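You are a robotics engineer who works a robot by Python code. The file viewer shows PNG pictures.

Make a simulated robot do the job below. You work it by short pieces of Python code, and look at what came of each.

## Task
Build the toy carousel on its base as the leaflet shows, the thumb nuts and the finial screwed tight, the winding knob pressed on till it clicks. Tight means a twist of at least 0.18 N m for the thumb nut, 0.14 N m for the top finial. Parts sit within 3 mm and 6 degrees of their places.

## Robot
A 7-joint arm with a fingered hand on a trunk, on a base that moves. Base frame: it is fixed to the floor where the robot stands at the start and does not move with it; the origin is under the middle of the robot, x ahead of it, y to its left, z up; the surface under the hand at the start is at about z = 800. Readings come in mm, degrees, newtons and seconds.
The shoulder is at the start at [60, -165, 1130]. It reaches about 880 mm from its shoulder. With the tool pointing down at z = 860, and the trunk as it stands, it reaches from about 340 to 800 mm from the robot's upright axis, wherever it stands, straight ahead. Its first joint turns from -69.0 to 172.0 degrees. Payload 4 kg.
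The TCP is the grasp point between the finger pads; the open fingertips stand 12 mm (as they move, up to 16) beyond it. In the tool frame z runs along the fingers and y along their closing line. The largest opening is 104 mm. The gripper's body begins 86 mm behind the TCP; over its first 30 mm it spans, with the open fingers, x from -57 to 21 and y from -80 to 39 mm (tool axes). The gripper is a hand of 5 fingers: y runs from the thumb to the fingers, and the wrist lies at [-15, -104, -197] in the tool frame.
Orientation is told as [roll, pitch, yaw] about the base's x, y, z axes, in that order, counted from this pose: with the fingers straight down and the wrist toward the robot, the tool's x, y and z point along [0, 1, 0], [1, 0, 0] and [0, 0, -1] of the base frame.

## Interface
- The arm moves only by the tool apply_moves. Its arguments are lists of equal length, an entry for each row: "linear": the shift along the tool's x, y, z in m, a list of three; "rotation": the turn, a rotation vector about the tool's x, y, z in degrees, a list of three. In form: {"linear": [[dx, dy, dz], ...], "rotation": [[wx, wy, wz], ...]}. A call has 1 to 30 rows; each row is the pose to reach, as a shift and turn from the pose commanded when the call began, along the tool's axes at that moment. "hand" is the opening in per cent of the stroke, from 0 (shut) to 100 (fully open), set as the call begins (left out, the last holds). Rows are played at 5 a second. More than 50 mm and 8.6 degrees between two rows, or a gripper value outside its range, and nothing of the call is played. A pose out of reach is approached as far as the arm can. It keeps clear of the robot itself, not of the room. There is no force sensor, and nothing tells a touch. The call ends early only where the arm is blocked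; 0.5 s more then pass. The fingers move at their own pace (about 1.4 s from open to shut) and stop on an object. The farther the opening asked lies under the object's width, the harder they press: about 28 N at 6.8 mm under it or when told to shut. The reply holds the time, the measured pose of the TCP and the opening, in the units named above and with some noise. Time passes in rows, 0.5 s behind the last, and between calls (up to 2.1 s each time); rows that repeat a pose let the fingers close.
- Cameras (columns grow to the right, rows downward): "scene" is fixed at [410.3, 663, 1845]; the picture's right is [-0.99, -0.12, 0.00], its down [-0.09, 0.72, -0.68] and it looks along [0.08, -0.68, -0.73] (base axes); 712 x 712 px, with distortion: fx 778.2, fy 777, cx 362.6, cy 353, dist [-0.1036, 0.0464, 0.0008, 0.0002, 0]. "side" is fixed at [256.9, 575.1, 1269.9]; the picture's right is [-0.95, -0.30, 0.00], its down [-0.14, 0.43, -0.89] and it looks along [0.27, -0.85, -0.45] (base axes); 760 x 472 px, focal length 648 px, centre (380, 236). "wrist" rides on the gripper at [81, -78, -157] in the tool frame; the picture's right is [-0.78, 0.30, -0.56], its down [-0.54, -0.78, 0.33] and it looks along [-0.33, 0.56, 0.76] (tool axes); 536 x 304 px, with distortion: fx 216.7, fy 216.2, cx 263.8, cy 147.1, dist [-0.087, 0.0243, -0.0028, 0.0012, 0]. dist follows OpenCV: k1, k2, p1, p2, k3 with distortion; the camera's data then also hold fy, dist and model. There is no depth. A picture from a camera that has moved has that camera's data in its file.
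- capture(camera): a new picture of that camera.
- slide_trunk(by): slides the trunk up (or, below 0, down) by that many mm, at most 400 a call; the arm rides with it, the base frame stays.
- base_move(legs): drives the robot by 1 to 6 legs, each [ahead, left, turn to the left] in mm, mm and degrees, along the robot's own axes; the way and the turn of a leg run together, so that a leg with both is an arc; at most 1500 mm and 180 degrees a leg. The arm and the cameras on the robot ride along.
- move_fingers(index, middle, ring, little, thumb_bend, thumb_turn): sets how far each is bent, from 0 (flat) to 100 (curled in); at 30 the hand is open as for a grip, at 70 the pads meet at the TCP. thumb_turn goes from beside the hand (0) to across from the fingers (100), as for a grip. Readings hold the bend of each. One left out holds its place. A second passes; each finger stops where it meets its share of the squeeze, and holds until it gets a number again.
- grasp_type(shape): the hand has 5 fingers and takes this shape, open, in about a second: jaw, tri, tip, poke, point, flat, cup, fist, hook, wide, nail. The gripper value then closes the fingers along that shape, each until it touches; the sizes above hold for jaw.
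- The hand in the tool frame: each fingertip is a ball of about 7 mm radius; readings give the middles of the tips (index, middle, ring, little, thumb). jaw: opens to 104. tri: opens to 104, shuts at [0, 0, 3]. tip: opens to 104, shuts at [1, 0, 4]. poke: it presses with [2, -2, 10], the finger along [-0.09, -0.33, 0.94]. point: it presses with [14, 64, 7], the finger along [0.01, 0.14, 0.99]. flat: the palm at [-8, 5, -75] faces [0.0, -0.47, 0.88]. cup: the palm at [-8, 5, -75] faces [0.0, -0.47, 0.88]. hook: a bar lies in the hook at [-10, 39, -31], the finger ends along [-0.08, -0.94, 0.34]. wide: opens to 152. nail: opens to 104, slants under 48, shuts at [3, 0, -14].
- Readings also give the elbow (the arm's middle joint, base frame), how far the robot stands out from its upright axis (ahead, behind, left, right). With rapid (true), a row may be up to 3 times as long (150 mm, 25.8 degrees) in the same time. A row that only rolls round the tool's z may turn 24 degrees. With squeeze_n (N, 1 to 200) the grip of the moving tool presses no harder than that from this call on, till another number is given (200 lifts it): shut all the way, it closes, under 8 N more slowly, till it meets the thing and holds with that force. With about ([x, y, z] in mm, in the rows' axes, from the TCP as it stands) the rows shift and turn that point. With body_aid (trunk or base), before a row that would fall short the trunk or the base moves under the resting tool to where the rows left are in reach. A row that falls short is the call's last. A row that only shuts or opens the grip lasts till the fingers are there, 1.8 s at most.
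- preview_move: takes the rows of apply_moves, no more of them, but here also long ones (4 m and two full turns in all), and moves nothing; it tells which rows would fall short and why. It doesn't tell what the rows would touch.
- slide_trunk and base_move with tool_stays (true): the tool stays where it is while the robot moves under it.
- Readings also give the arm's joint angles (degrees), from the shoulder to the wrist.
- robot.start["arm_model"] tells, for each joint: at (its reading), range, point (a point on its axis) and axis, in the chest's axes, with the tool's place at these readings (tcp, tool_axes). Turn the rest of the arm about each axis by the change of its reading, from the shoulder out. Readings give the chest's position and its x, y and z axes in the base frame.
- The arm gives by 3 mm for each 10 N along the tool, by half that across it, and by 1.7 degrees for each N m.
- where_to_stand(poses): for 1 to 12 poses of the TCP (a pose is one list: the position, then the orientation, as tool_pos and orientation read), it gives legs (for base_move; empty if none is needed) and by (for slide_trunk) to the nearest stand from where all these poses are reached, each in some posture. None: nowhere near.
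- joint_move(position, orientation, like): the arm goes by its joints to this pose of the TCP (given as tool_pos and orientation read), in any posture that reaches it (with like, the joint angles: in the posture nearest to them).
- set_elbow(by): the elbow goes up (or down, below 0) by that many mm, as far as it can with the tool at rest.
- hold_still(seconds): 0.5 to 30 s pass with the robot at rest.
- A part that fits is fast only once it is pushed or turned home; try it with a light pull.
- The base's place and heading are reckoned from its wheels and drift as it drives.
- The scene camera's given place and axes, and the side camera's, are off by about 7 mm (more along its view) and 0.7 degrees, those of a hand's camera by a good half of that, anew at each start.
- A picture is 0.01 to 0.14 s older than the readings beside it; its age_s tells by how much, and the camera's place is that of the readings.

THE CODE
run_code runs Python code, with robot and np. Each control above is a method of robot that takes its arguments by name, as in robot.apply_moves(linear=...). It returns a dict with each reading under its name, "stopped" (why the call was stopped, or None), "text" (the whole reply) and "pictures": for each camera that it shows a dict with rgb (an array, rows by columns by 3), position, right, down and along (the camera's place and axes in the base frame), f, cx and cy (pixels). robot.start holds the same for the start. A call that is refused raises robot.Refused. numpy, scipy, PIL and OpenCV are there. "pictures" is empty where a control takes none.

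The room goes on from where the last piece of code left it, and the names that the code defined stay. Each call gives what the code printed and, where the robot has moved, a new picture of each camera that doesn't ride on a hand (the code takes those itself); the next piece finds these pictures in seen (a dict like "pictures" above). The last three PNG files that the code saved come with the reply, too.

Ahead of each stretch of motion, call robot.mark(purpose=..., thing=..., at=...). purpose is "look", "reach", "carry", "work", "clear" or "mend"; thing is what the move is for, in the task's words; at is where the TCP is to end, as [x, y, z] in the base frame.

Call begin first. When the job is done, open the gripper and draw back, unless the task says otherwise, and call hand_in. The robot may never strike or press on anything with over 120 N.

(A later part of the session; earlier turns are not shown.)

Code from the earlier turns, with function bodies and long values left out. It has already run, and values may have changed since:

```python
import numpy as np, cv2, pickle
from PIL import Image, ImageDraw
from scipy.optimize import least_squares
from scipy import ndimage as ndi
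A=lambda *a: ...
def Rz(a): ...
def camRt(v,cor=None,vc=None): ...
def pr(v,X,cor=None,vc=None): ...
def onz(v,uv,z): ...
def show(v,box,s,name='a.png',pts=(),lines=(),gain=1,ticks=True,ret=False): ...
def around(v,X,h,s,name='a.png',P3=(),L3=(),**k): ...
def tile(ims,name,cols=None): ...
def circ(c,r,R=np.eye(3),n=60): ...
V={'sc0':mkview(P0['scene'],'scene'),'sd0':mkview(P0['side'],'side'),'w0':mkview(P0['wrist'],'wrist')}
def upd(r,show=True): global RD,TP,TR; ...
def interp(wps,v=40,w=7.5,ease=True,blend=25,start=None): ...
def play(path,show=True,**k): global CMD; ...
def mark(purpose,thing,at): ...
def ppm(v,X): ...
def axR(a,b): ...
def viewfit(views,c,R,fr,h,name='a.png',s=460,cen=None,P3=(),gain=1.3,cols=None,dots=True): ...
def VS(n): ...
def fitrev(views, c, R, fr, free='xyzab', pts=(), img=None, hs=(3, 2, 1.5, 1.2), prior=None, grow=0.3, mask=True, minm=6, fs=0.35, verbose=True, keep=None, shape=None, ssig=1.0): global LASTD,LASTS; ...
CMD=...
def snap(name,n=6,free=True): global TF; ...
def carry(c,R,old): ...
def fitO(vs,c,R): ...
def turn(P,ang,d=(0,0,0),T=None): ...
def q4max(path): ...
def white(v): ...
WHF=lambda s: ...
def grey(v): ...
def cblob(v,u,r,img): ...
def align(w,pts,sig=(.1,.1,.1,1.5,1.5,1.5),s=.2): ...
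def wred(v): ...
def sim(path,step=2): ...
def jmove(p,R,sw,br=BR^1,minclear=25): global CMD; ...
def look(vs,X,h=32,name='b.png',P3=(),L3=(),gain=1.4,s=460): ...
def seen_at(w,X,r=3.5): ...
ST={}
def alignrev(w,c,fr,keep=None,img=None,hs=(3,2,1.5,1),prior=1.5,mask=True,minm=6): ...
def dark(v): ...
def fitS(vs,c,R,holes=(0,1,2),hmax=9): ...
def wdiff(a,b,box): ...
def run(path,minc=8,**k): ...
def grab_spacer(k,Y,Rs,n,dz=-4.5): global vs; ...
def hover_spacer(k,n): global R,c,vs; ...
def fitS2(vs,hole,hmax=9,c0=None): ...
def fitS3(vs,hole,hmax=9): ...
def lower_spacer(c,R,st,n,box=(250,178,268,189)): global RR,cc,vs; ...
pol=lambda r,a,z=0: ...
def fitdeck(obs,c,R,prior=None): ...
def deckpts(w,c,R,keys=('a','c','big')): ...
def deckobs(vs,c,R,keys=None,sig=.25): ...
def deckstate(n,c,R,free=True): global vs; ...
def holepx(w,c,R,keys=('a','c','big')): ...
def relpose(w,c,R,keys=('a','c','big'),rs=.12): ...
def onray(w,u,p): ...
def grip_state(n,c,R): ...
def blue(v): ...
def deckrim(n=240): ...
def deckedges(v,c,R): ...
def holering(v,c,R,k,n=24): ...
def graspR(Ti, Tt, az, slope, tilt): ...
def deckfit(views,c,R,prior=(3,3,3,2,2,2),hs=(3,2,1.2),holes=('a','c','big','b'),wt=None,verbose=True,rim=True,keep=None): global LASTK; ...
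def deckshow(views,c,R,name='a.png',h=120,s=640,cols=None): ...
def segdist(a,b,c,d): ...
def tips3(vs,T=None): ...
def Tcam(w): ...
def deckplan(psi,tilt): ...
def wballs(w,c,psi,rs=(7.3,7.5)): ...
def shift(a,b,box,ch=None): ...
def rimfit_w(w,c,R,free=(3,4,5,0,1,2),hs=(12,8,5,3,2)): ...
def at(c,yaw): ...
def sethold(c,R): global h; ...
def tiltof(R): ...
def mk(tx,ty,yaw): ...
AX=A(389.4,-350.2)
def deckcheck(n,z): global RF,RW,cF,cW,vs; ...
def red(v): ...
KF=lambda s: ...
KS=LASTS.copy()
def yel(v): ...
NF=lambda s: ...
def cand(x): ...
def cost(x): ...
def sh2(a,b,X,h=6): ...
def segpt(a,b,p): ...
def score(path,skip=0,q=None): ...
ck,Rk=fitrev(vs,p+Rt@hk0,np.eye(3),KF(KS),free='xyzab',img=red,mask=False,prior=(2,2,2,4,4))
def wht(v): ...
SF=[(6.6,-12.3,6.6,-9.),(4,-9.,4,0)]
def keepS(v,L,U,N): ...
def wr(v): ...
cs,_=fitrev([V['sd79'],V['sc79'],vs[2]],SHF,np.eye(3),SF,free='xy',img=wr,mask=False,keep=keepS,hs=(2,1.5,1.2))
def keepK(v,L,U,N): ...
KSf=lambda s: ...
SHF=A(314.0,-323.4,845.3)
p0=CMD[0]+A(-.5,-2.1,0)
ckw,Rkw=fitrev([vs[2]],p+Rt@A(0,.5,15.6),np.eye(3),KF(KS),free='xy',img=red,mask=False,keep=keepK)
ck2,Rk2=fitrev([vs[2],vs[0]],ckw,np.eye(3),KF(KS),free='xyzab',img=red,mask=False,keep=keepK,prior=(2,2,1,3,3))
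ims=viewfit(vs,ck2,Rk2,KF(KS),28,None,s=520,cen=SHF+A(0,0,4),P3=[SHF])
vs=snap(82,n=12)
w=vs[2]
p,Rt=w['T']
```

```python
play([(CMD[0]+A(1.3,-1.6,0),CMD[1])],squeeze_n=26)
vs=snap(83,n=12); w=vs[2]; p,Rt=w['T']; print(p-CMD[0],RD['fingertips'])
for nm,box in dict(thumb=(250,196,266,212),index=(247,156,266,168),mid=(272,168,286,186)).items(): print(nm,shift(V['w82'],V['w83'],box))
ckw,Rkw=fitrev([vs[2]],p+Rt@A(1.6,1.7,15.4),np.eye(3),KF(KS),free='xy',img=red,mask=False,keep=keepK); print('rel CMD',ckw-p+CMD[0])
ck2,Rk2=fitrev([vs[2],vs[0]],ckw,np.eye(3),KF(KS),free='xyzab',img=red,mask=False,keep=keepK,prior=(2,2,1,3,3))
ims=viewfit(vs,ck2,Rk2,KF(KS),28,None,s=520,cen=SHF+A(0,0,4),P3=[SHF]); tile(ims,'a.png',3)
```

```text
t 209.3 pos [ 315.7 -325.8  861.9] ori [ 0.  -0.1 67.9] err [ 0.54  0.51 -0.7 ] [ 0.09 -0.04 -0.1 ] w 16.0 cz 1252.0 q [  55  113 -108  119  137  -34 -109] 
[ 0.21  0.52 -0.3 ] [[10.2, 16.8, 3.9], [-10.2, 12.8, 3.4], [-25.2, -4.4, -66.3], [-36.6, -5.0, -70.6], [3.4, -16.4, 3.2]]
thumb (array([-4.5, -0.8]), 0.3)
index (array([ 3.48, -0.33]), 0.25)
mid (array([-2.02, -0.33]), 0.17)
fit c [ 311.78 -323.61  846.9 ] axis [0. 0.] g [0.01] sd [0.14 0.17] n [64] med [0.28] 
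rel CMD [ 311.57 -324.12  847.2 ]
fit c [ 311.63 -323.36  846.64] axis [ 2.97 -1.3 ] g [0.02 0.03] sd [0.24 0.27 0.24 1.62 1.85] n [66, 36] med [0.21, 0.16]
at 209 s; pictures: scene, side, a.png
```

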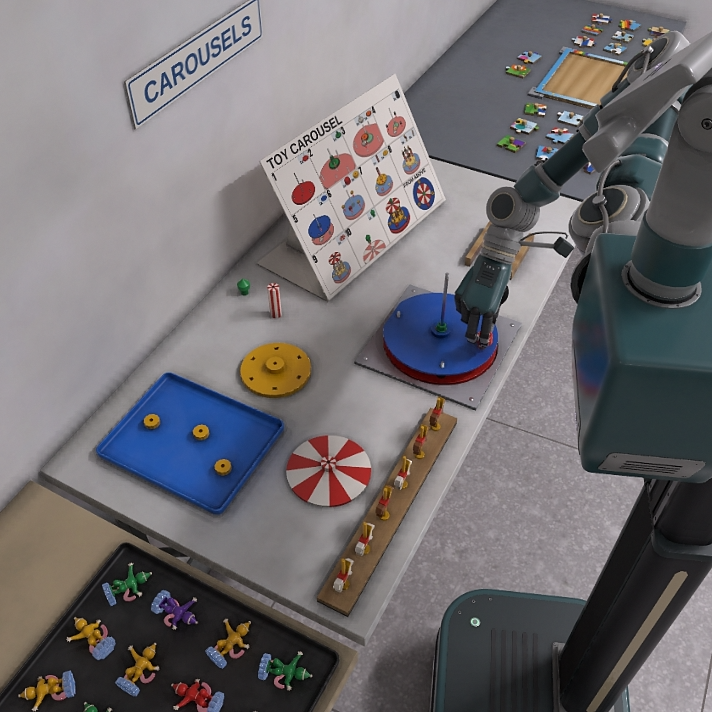

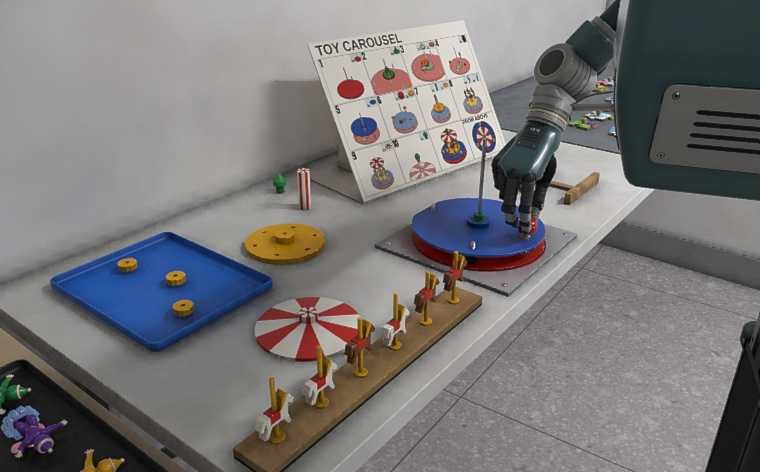

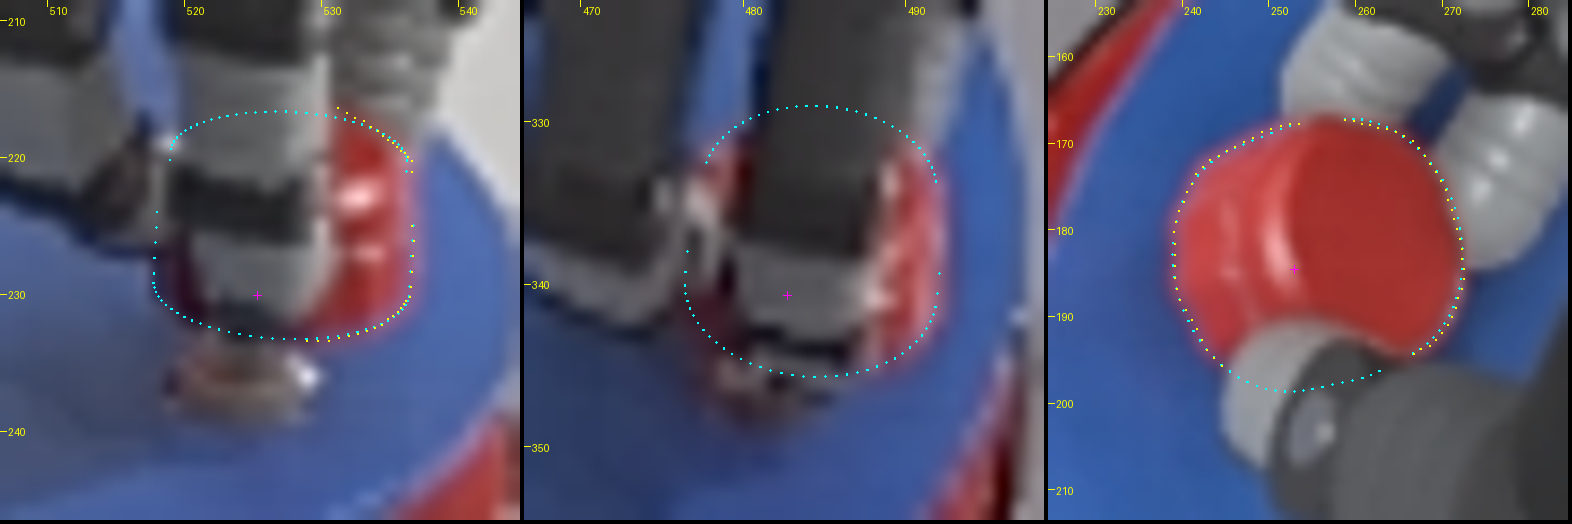

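```python
play([CMD]*3,squeeze_n=13); print(RD['fingertips'])
def knobfit(n,guess):
    global vs,w,p,Rt,ckw,ck2,Rk2
    vs=snap(n,n=12); w=vs[2]; p,Rt=w['T']; print('T-CMD',p-CMD[0],RD['fingertips'])
    ckw,Rkw=fitrev([vs[2]],p+Rt@A(guess),np.eye(3),KF(KS),free='xy',img=red,mask=False,keep=keepK,hs=(4,3,2,1.2)); print('rel CMD',ckw-p+CMD[0],'in hand',Rt.T@(ckw-p))
    ck2,Rk2=fitrev([vs[2],vs[0]],ckw,np.eye(3),KF(KS),free='xyzab',img=red,mask=False,keep=keepK,prior=(2,2,2,3,3)); print(' in hand',Rt.T@(ck2-p))
    ims=viewfit(vs,ck2,Rk2,KF(KS),28,None,s=520,cen=SHF+A(0,0,4),P3=[SHF]); tile(ims,'a.png',3)
knobfit(84,(2.5,1.5,15.4))
```

```text
t 210.4 pos [ 315.6 -326.1  862.1] ori [ 0.  -0.1 67.9] err [ 0.44  0.21 -0.5 ] [ 0.09 -0.04 -0.1 ] w 17.7 cz 1252.0 q [  55  113 -108  119  137  -34 -109] 
[[9.6, 15.9, 4.8], [-9.5, 14.2, 3.5], [-25.2, -4.4, -66.3], [-36.6, -5.0, -70.6], [0.0, -18.0, 3.0]]
T-CMD [ 0.13  0.4  -0.24] [[9.6, 15.9, 4.8], [-9.5, 14.2, 3.5], [-25.2, -4.4, -66.3], [-36.6, -5.0, -70.6], [0.0, -18.0, 3.0]]
fit c [ 313.06 -325.32  846.97] axis [0. 0.] g [-0.1] sd [0.13 0.16] n [67] med [0.22] 
rel CMD [ 312.94 -325.72  847.2 ] in hand [ 2.28 -0.3  15.4 ]
fit c [ 312.71 -324.96  846.75] axis [ 4.01 -2.23] g [-0.06  0.12] sd [0.24 0.27 0.26 1.61 1.75] n [68, 34] med [0.18, 0.14] 
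 in hand [ 2.75 -0.1  15.62]
at 210 s; pictures: scene, side, a.png
```

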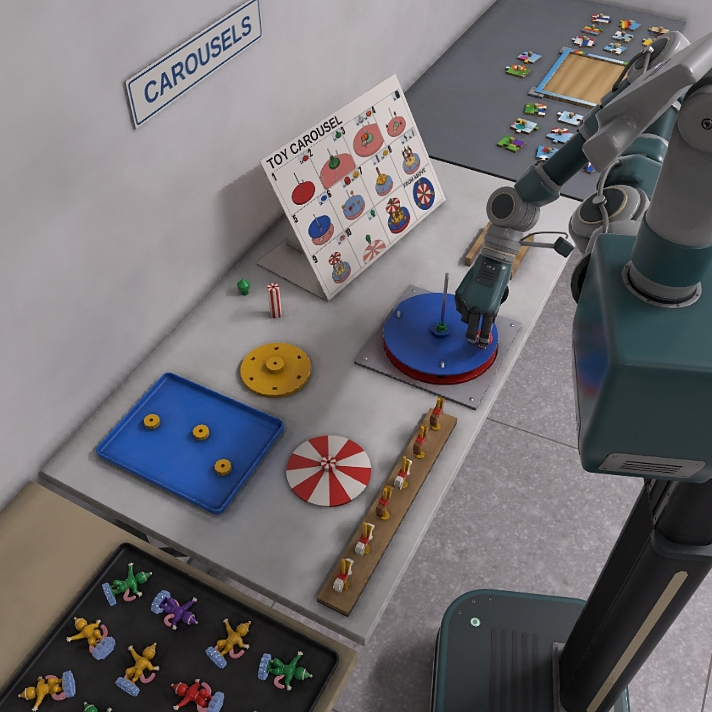

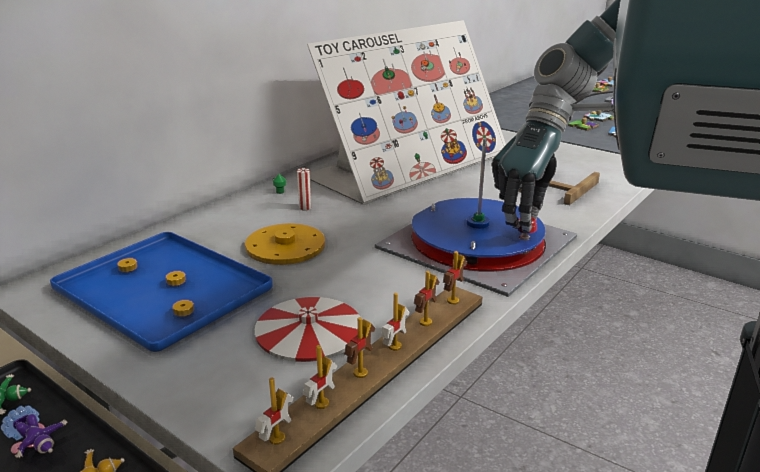

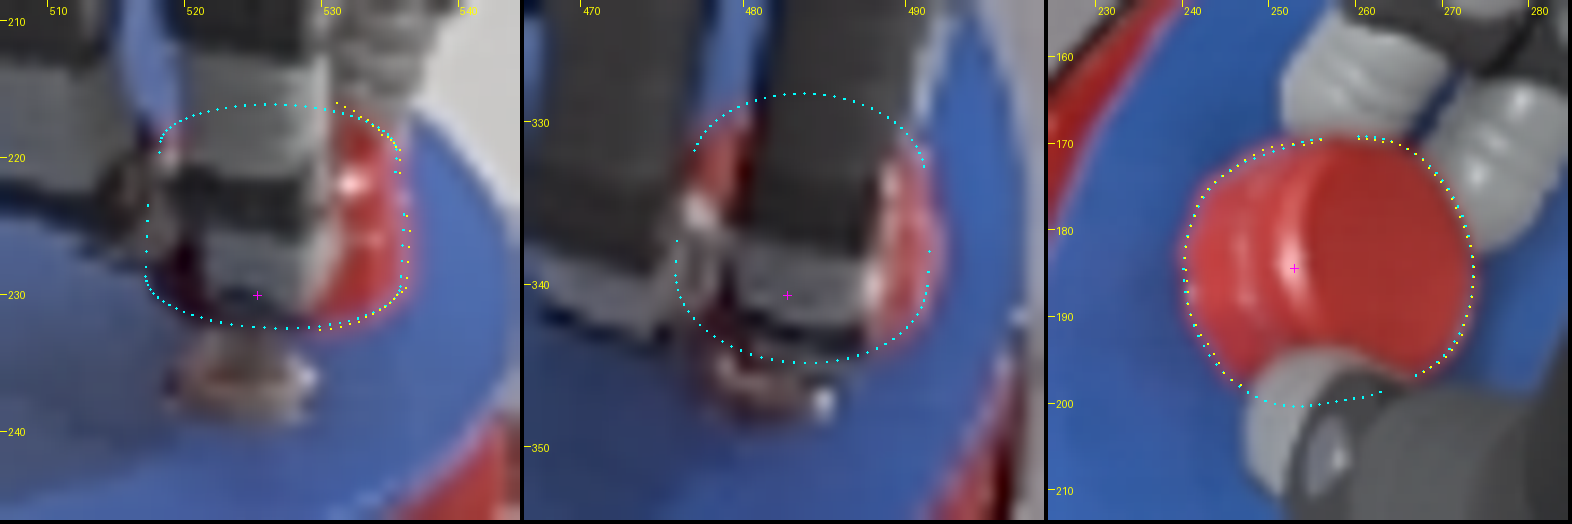

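```python
def correct(c,tilt,d,dyaw=0):
    # turn about the point c (given in the CMD frame) so that the lean 'tilt' vanishes, then shift by d
    Rc=Rz(dyaw)@axR(tilt[1],-tilt[0]); return (A(c)+A(d)+Rc@(CMD[0]-A(c)),Rc@CMD[1])
print(tiltof(axR(-2,-4)@mk(4,-2,0)))
play([correct(ck2-p+CMD[0],(2.5,-1.4),(1.3,1.3,0))])
knobfit(85,(2.5,-.2,15.6))
```

```text
[-0. -0.]
t 211.0 pos [ 315.3 -323.2  863.4] ori [-2.7  0.3 67.9] err [-0.48  1.43  0.68] [ 0.11  0.11 -0.09] w 17.5 cz 1251.7 q [  55  114 -110  121  137  -31 -111] 
T-CMD [-0.11  0.62  0.31] [[8.3, 16.9, 4.1], [-9.6, 14.4, 4.2], [-25.2, -4.4, -66.3], [-36.6, -5.0, -70.6], [0.0, -18.0, 3.0]]
fit c [ 313.91 -323.72  847.33] axis [0. 0.] g [-0.04] sd [0.12 0.14] n [67] med [0.19] 
rel CMD [ 314.02 -324.34  847.02] in hand [ 2.49 -0.31 15.6 ]
fit c [ 313.86 -323.4   847.06] axis [ 1.36 -1.47] g [-0.03  0.4 ] sd [0.25 0.26 0.27 1.58 1.87] n [69, 30] med [0.18, 0.12] 
 in hand [ 2.67 -0.03 15.85]
at 211 s; pictures: scene, side, a.png
```

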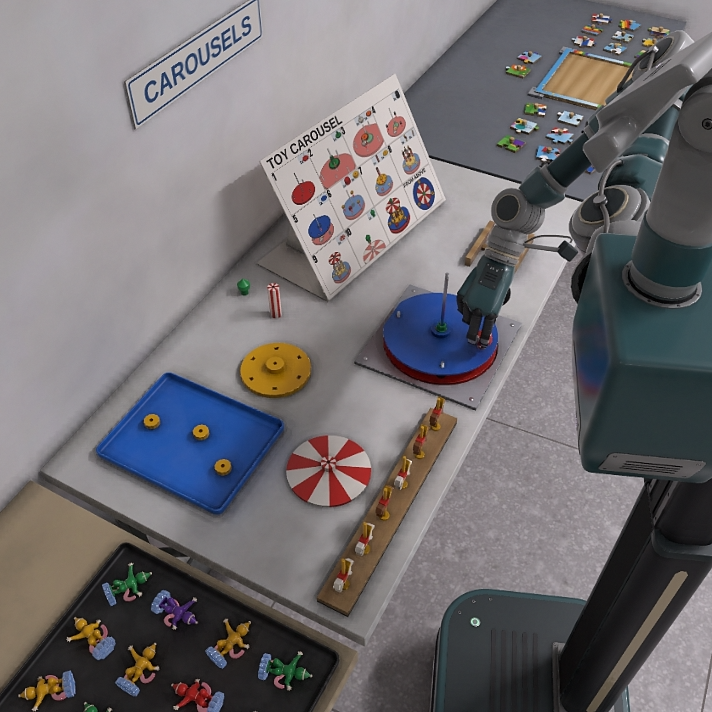

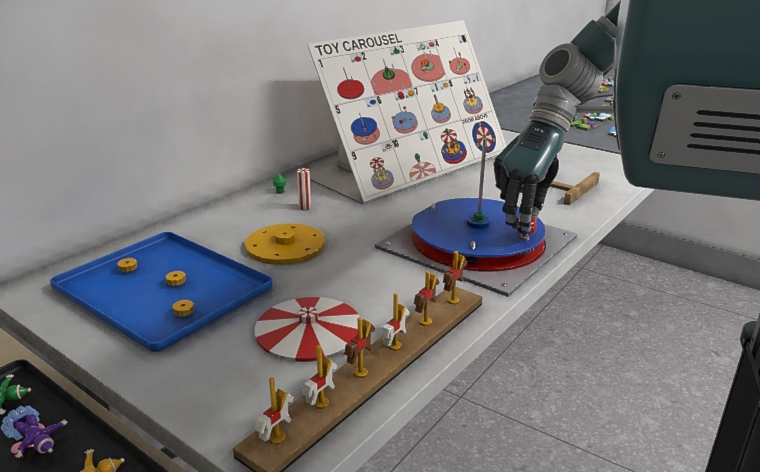

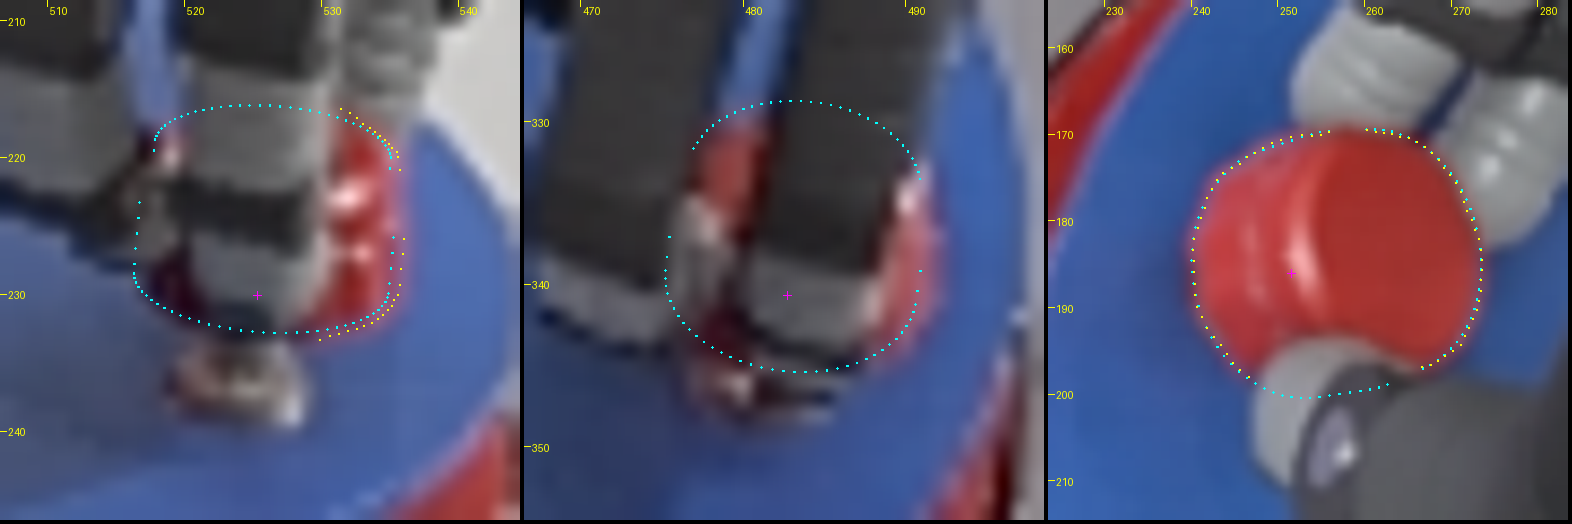

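```python
mark('work','winding knob',CMD[0]+A(.6,0,-12))
p0=CMD[0]+A(.6,0,0)
play([(p0+A(0,0,-1),CMD[1]),(p0+A(0,0,-2.5),CMD[1]),(p0+A(0,0,-4),CMD[1]),(p0+A(0,0,-6),CMD[1])])
knobfit(86,(2.5,-.2,15.2))
for nm,box in dict(thumb=(247,196,262,212),index=(252,156,268,168),mid=(272,166,284,182)).items(): print(nm,shift(V['w85'],V['w86'],box))
```

```text
t 212.0 pos [ 314.7 -324.3  860.3] ori [-2.8  0.1 67.9] err [-1.68  0.33  3.58] [ 0.26 -0.06 -0.09] w 18.2 cz 1251.9 q [  56  114 -110  120  137  -31 -112] 
T-CMD [-0.59  0.63  1.91] [[8.9, 15.5, 3.8], [-9.5, 14.5, 3.6], [-25.2, -4.4, -66.3], [-36.9, -5.3, -70.0], [0.0, -18.0, 3.0]]
fit c [ 314.64 -324.34  843.33] axis [0. 0.] g [0.05] sd [0.12 0.13] n [67] med [0.17] 
rel CMD [ 315.23 -324.96  841.41] in hand [ 1.68 -0.69 15.24]
fit c [ 312.97 -324.83  845.43] axis [ 2.04 -0.36] g [-0.15 -0.14] sd [0.24 0.27 0.26 1.59 1.75] n [70, 32] med [0.16, 0.17] 
 in hand [ 2.94 -1.78 13.08]
thumb (array([0.03, 0.71]), 0.11)
index (array([0.09, 0.67]), 0.14)
mid (array([0.64, 0.47]), 0.15)
at 212 s; pictures: scene, side, a.png
```

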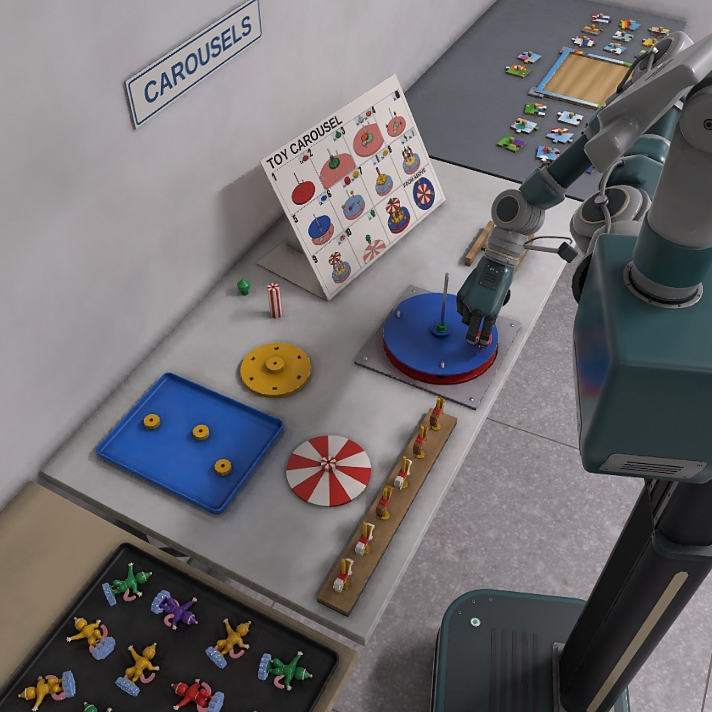

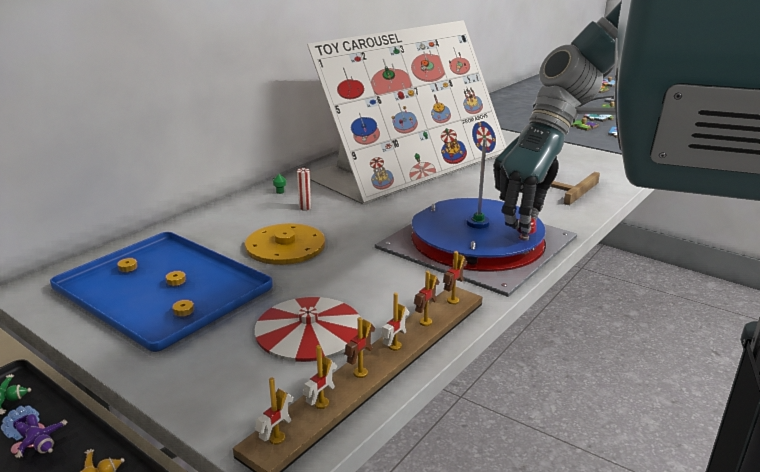

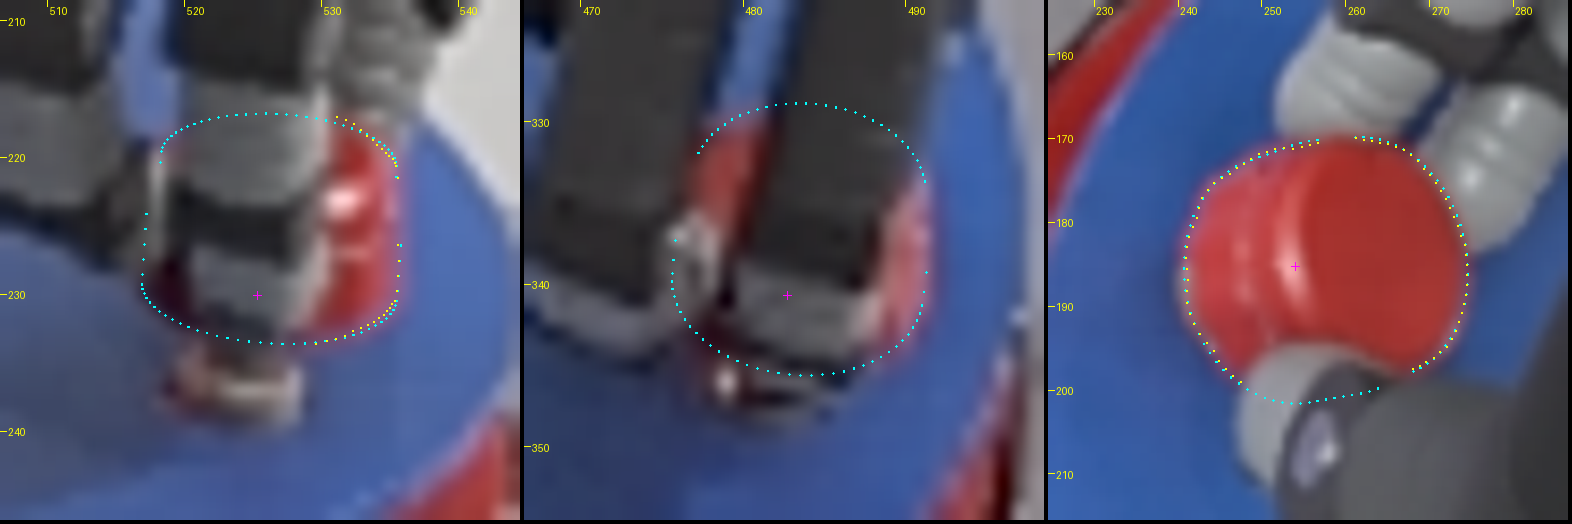

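```python
vs=snap(87,n=30)
print(sh2('sd80','sd87',ST['stA']),sh2('sd80','sd87',A(*AX,968)),sh2('sc80','sc87',ST['stA']),sh2('sc80','sc87',A(*AX,968)),sh2('sc80','sc87',ST['stB']))
L=[circ(SHF+A(0,0,z),r) for z,r in ((-12.3,6.6),(-9,6.6),(-9,4),(0,4),(-.5,13.75),(8.7,13.75))]
tile([around(V[k],SHF+A(0,0,2),16,22,ret=True,gain=1.7,L3=l) for l in ([],L) for k in ('sd80','sd85','sd87')],'a.png',3)
```

```text
(array([-0.06, -0.19]), 0.28) (array([-0.01,  0.  ]), 0.15) (array([0.11, 0.15]), 0.24) (array([0.02, 0.11]), 0.09) (array([-0.04,  0.03]), 0.16)
at 212 s; pictures: none, as the robot has not moved
```

```python
tile([around(V[k],SHF+A(0,0,2),14,18,ret=True,gain=1.7,L3=l) for l in ([],L) for k in ('sd80','sd85','sd87')],'d.png',3)
```

```text
at 212 s; pictures: d.png
```

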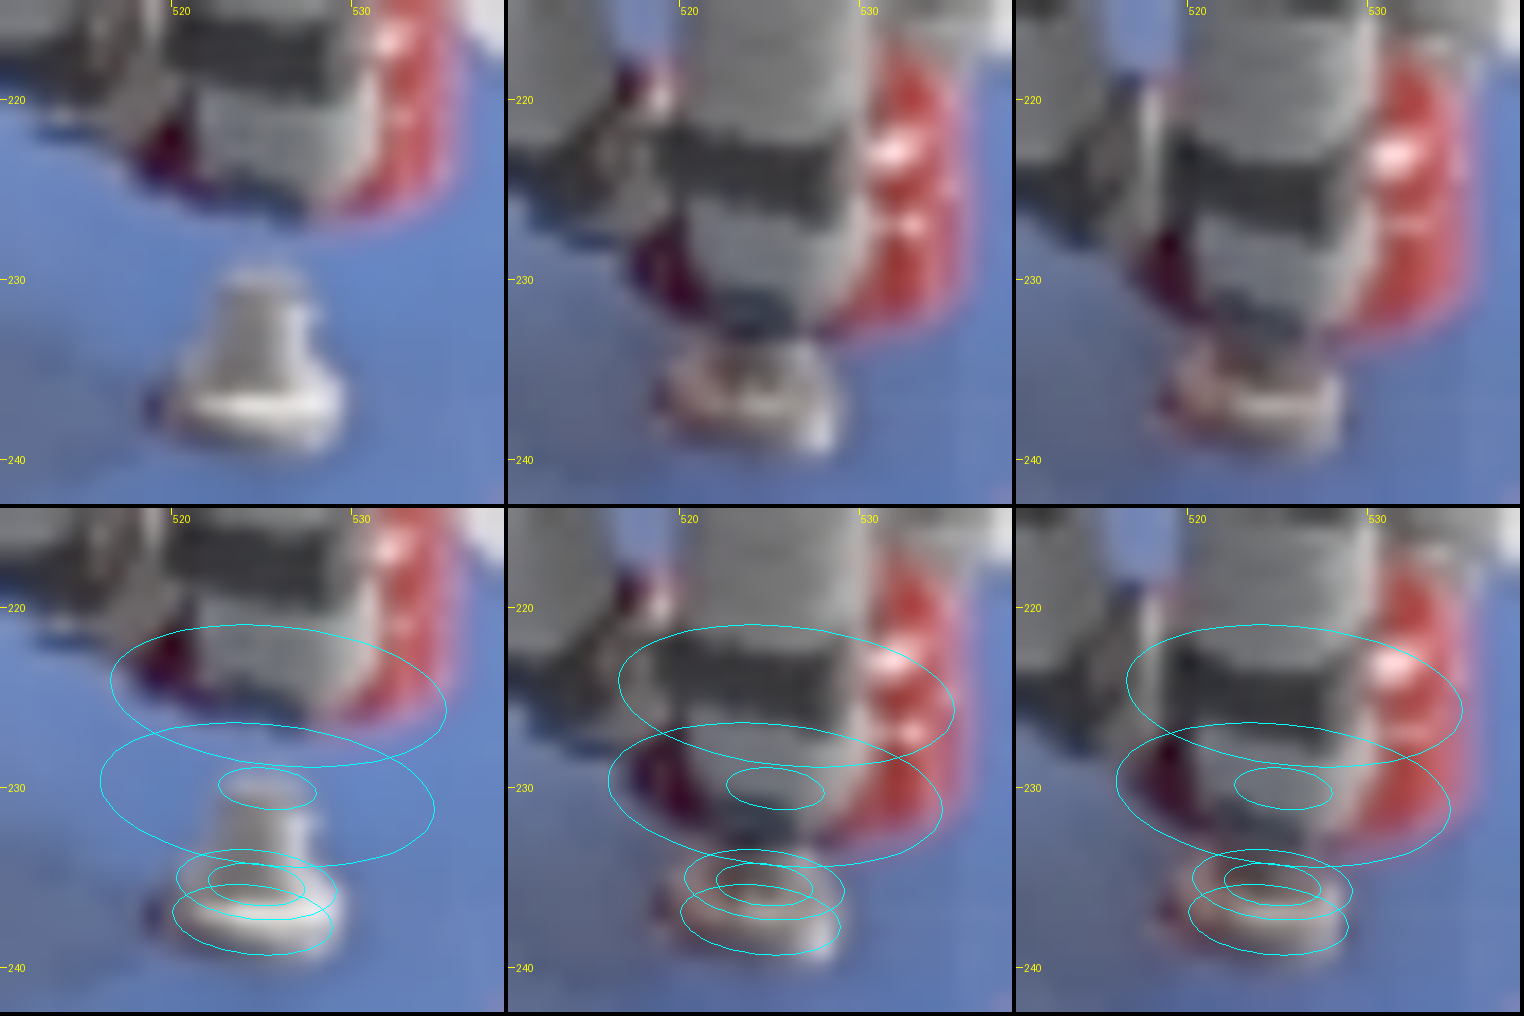

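```python
src='''
def warpmatch(a,b,X,r=7,n=(0,0,1.)):
    # pixel in view b of the point X as seen in view a; the patch is taken as a plane through X
    X=A(X); n=A(n); e1=np.cross(n,[0,1.,0.1]); e1/=np.linalg.norm(e1); e2=np.cross(n,e1); g=np.linspace(-r,r,21); G=X+g[:,None,None]*e1+g[None,:,None]*e2; G=G.reshape(-1,3)
    Ua,Ub=pr(a,G),pr(b,G); S=lambda v,U:np.stack([ndi.map_coordinates(v['rgb'][...,k].astype(float),[U[:,1],U[:,0]],order=1,mode='nearest') for k in range(3)],1)
    nz=lambda P:(P-P.mean(0))/(P-P.mean(0)).std(); P=nz(S(a,Ua))
    best=min(((np.square(nz(S(b,Ub+A(i,j)))-P).mean(),i,j) for i in range(-4,5) for j in range(-4,5)))
    s=least_squares(lambda s:(nz(S(b,Ub+s))-P).ravel(),A(best[1:])+.01,diff_step=None); return pr(b,X)+s.x,float(np.std(s.fun))
def register(b,a,Xs,r=7,sig=(.12,.12,.12,1.5,1.5,1.5),verbose=True):
    b.pop('vc',None); M=[(X,)+warpmatch(a,b,X,r) for X in Xs]; M=[m for m in M if m[2]<.75]
    s=least_squares(lambda x:np.concatenate([(pr(b,X,vc=x)-u)/(.1+.3*e) for X,u,e in M]+[x/A(sig)]),np.zeros(6),loss='soft_l1'); b['vc']=s.x
    if verbose: print('register',len(M),'shift',b['R']@s.x[3:],'rot',s.x[:3],[(np.round(pr(b,X)-u,2).tolist(),round(e,2)) for X,u,e in M])
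'''
open('lib9.py','a').write(src); exec(src)
a,b=V['w80'],V['w87']
Xs=[onz(a,A(u),z) for u,z in (((256.5,287),840),((347,245),840),((243,119.5),808.5),((169.5,289),808.5),((237,107),807),((256,95),815),((279,86),820))]
print(Xs); register(b,a,Xs)
for z in (845.3,844.5):
    ckw,Rkw=fitrev([b],A(313.3,-324.8,z),np.eye(3),KF(KS),free='xy',img=red,mask=False,keep=keepK)
    ckw,Rkw=fitrev([b],A(313.3,-324.8,z),np.eye(3),KF(KS),free='xyab',img=red,mask=False,keep=keepK,prior=(3,3,1,3,3))
ck2,Rk2=fitrev([b,V['sd87']],A(313.3,-324.8,845.3),np.eye(3),KF(KS),free='xyzab',img=red,mask=False,keep=keepK,prior=(3,3,1,3,3))
```

```text
[array([ 326.51, -410.74,  840.  ]), array([ 465.65, -380.56,  840.  ]), array([ 326.61, -220.21,  808.5 ]), array([ 256.62, -410.13,  808.5 ]), array([ 317.8 , -202.71,  807.  ]), array([ 343.16, -178.17,  815.  ]), array([ 382.33, -148.9 ,  820.  ])]
register 7 shift [-1.38 -0.21  2.46] rot [0.01 0.2  0.01] [([-0.02, -0.02], 0.19), ([0.16, -0.12], 0.42), ([-0.11, 0.2], 0.21), ([-0.05, -0.0], 0.2), ([-0.04, 0.11], 0.2), ([0.45, -0.1], 0.08), ([-0.03, -0.03], 0.35)]
fit c [ 314.42 -324.3   845.3 ] axis [0. 0.] g [0.13] sd [0.12 0.13] n [67] med [0.17] 
fit c [ 314.25 -324.1   845.3 ] axis [ 1.21 -1.22] g [0.11] sd [0.3  0.29 1.79 2.29] n [69] med [0.17] 
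fit c [ 314.97 -324.08  844.5 ] axis [0. 0.] g [0.2] sd [0.12 0.13] n [67] med [0.16] 
fit c [ 314.8  -323.94  844.5 ] axis [ 1.31 -1.04] g [0.19] sd [0.29 0.29 1.81 2.29] n [69] med [0.17] 
fit c [ 313.7  -324.37  845.98] axis [ 1.73 -0.59] g [0.06 0.15] sd [0.24 0.26 0.25 1.58 1.8 ] n [70, 32] med [0.18, 0.14]
at 212 s; pictures: none, as the robot has not moved
```

```python
p0=CMD[0].copy(); R=CMD[1]
play([(p0+A(0,0,3.5),R),(p0+A(.5,.5,3.6),R),(p0+A(.9,.8,3.3),R),(p0+A(.9,.8,2),R),(p0+A(.8,.7,0),R)])
def knobz(n,zg):
    global vs,b,ck2,Rk2
    vs=snap(n,n=16); b=vs[2]; register(b,V['w80'],Xs); pp,RR=Tcam(b); print('hand-CMD',pp-CMD[0],RD['fingertips'])
    ck2,Rk2=fitrev([b,vs[0]],pp+RR@A(2.3,-.5,15),np.eye(3),KF(KS),free='xyzab',img=red,mask=False,keep=keepK,prior=(3,3,2,3,3)); print(' in hand',RR.T@(ck2-pp))
    tile([around(vs[0],SHF+A(0,0,2),14,18,ret=True,gain=1.7,L3=l) for l in ([],L)]+[show(b,(230,155,290,215),8.4,ret=True,gain=1.4)],'a.png',3)
knobz(88,843)
```

```text
t 213.3 pos [ 314.7 -323.2  861.4] ori [-2.7  0.2 67.9] err [-2.48  0.73  4.68] [ 0.2   0.07 -0.09] w 18.2 cz 1251.8 q [  56  114 -110  120  137  -31 -111] 
register 7 shift [-1.21 -0.76  2.59] rot [0.06 0.13 0.02] [([-0.08, -0.04], 0.18), ([0.1, -0.17], 0.43), ([-0.33, 0.21], 0.38), ([-0.02, 0.06], 0.22), ([0.06, 0.19], 0.21), ([0.35, -0.14], 0.07), ([-0.1, -0.05], 0.38)]
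hand-CMD [-1.56 -0.48  4.96] [[8.9, 15.5, 3.8], [-9.5, 14.5, 3.6], [-25.2, -4.4, -66.3], [-36.9, -4.0, -71.1], [0.0, -18.0, 3.0]]
fit c [ 314.38 -324.4   846.05] axis [ 2.49 -0.82] g [0.08 0.21] sd [0.24 0.26 0.25 1.57 1.72] n [70, 32] med [0.18, 0.14] 
 in hand [ 1.92 -0.44 15.55]
at 213 s; pictures: scene, side, a.png
```

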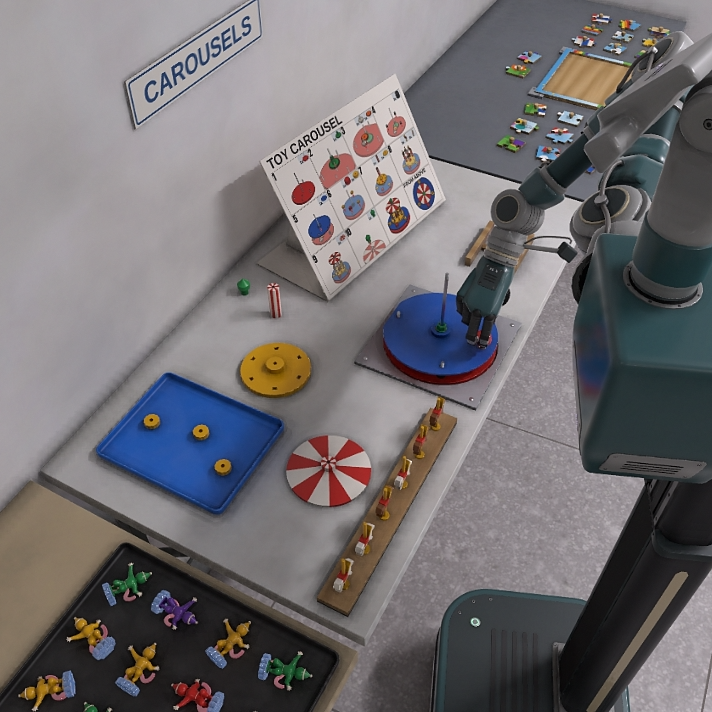

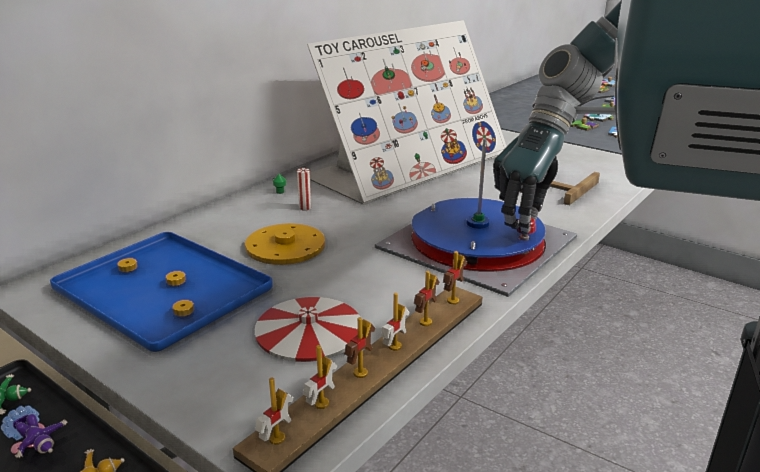

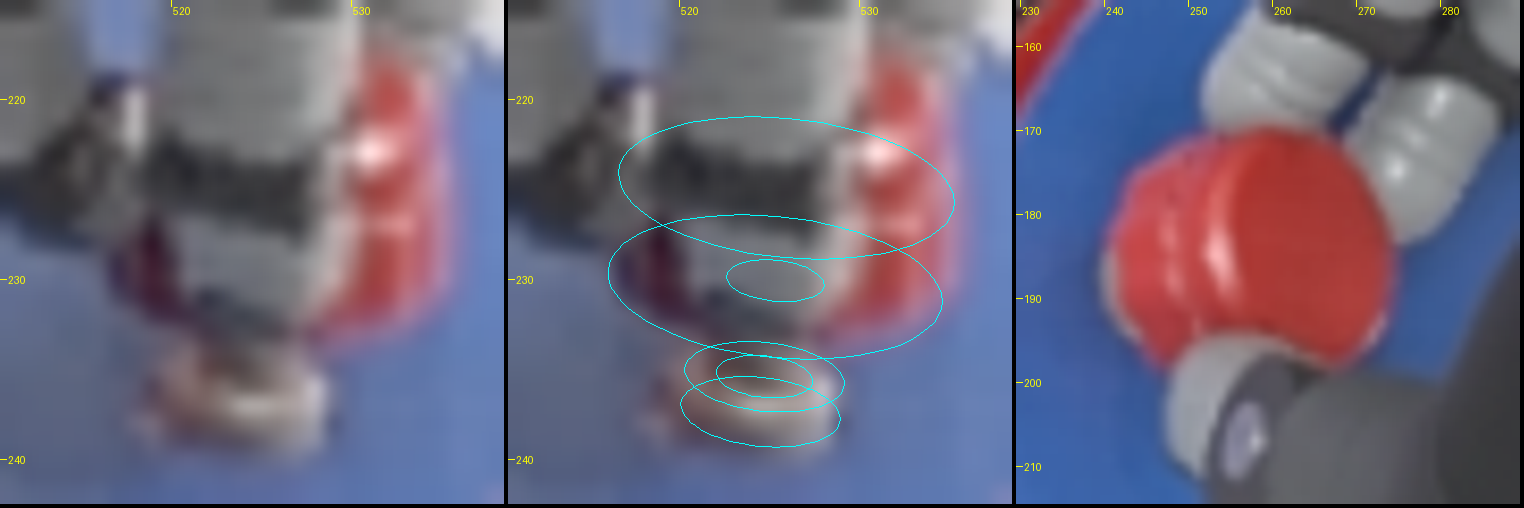

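```python
X=A(313.4,-322.3,845); best=[]
for n,v in V.items():
    if v['cam']!='wrist' or not (31<=int(n[1:])<=76): continue
    u=pr(v,X); d=(X-camRt(v)[1])@camRt(v)[0][:,2]
    if d>50 and 15<u[0]<300 and 15<u[1]<290: best.append((d,n))
print(sorted(best))
ims=[]
for n in ['w69','w70','w76']+[n for d,n in sorted(best) if int(n[1:])<60][:9]:
    v=V[n]; hh=int(14*ppm(v,X)); im=around(v,X-A(0,0,5),hh,380/(2*hh),ret=True,gain=.8,ticks=False); ImageDraw.Draw(im).text((3,3),n); ims.append(im)
tile(ims,'a.png',4)
```

```text
[(np.float64(104.78978558125574), 'w44'), (np.float64(126.54853831017947), 'w43'), (np.float64(138.8815546864828), 'w42'), (np.float64(143.8435335677067), 'w74'), (np.float64(143.8435335677067), 'w75'), (np.float64(144.65532583506103), 'w73'), (np.float64(145.9895654329837), 'w72'), (np.float64(148.8090673859075), 'w70'), (np.float64(148.8090673859075), 'w71'), (np.float64(152.16686206978915), 'w39'), (np.float64(153.78510118611928), 'w69'), (np.float64(162.7685849388982), 'w45'), (np.float64(169.92734583326026), 'w38'), (np.float64(170.6485235599144), 'w31'), (np.float64(175.02111922547897), 'w37'), (np.float64(176.6131846341801), 'w76'), (np.float64(193.9322543329059), 'w36')]
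at 213 s; pictures: a.png
```

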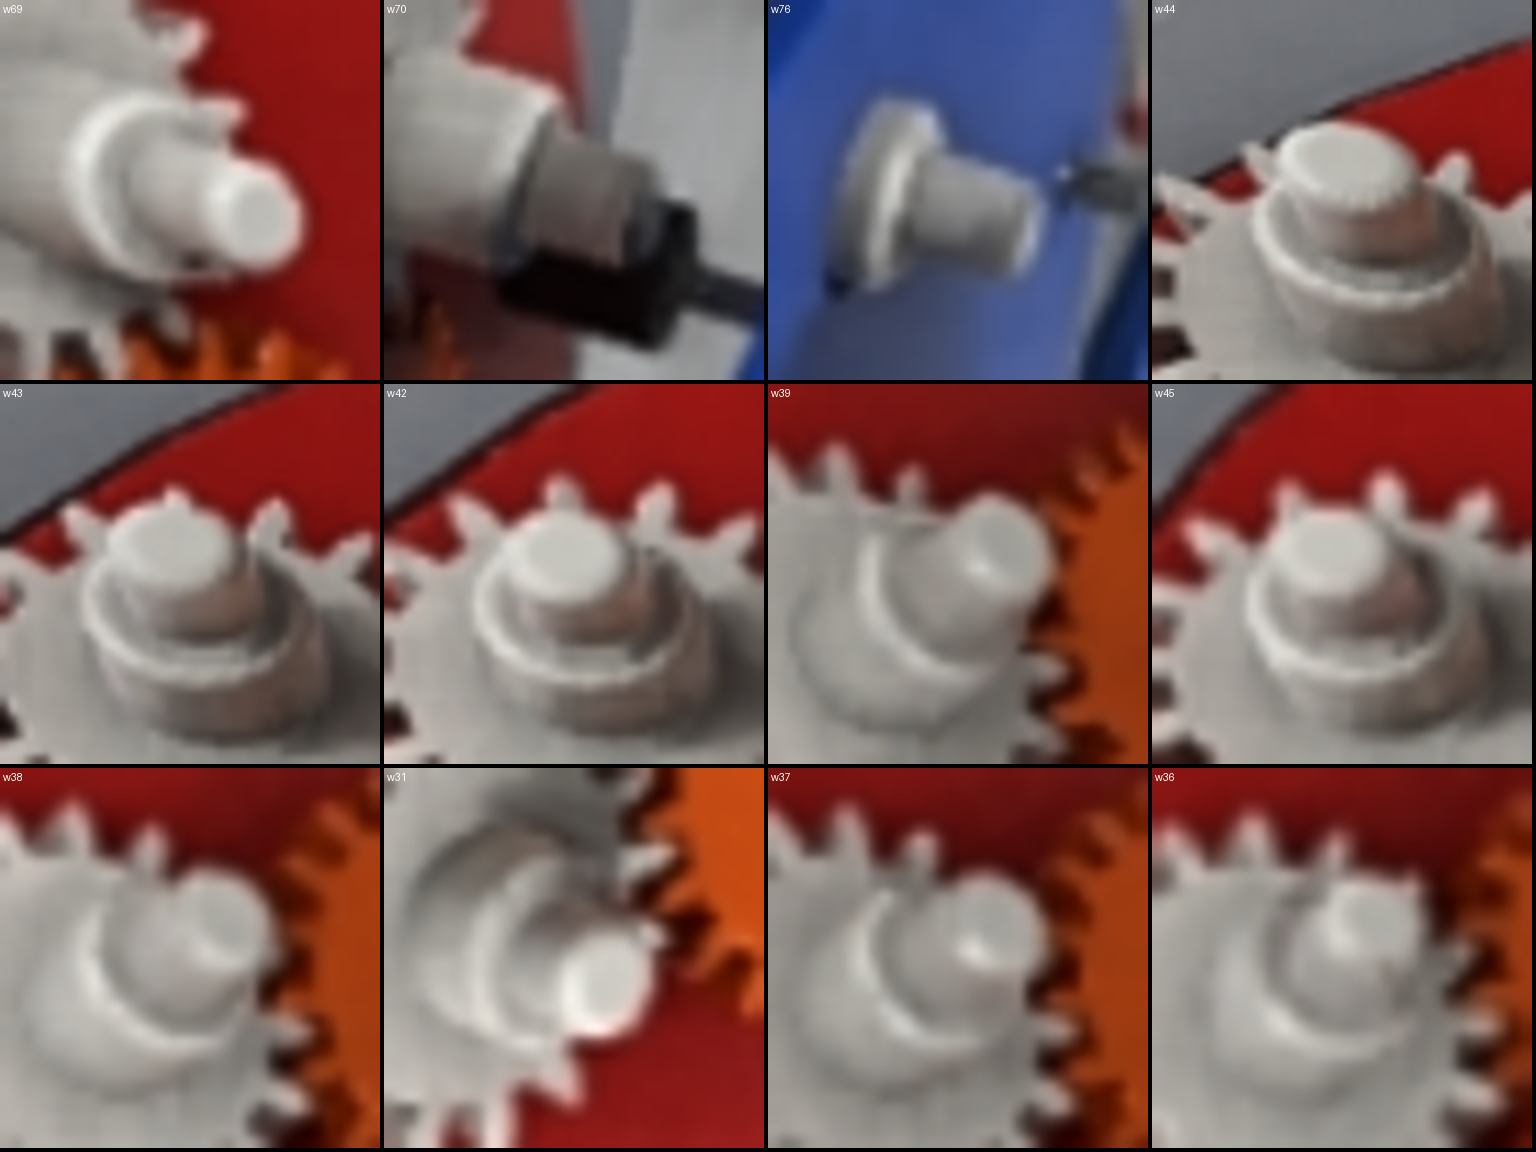

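```python
mark('mend','winding knob',CMD[0]+A(0,0,-6))
play(interp([(CMD[0]+A(0,0,34),CMD[1])],v=12))
vs=snap(89,n=24); b=vs[2]; register(b,V['w80'],Xs); pp,RR=Tcam(b); print('hand-CMD',pp-CMD[0],RD['fingertips'])
for nm,X,hh in (('shaft',SHF-A(0,0,5),6),('stA',ST['stA'],6),('axle',A(*AX,968),6)): print(nm,[sh2(c+'79',c+'89',X,hh) for c in ('sd','sc')],[sh2(c+'75',c+'79',X,hh)[0] for c in ('sd','sc')])
L=[circ(SHF+A(0,0,z),r) for z,r in ((-12.3,6.6),(-9,6.6),(-9,4),(.4,3.3))]
tile([around(v,SHF+A(0,0,2),int(20*ppm(v,SHF)),260/int(20*ppm(v,SHF)),ret=True,gain=1.1,L3=l) for l in ([],L) for v in vs],'a.png',3)
```

```text
t 214.5 pos [ 316.7 -322.6  891. ] ori [-2.6  0.1 67.9] err [-0.48  1.33  0.28] [ 0.33  0.13 -0.09] w 17.1 cz 1252.2 q [  54  118 -105  124  136  -34 -108] 
register 7 shift [-0.06 -1.4  -0.79] rot [ 0.02 -0.05 -0.02] [([-0.01, 0.07], 0.09), ([-0.03, -0.0], 0.12), ([0.06, 0.01], 0.39), ([0.06, -0.05], 0.24), ([0.0, -0.12], 0.11), ([0.03, 0.18], 0.07), ([-0.22, -0.21], 0.25)]
hand-CMD [-0.42 -0.97 -0.94] [[8.9, 15.9, 4.5], [-8.9, 14.8, 4.3], [-25.2, -4.4, -66.3], [-36.9, -4.0, -71.1], [-1.0, -17.8, 2.9]]
shaft [(array([-0.23, -0.11]), 0.25), (array([-0.11, -0.05]), 0.33)] [array([-0.74, -0.14]), array([-0.77, -0.17])]
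stA [(array([-0.06, -0.01]), 0.28), (array([-0.1 , -0.07]), 0.41)] [array([-0.8 , -0.04]), array([-0.8 ,  0.35])]
axle [(array([0.13, 0.02]), 0.56), (array([-0.47,  8.42]), 1.11)] [array([-0.58, -0.03]), array([-0.75,  4.99])]
at 214 s; pictures: scene, side, a.png
```

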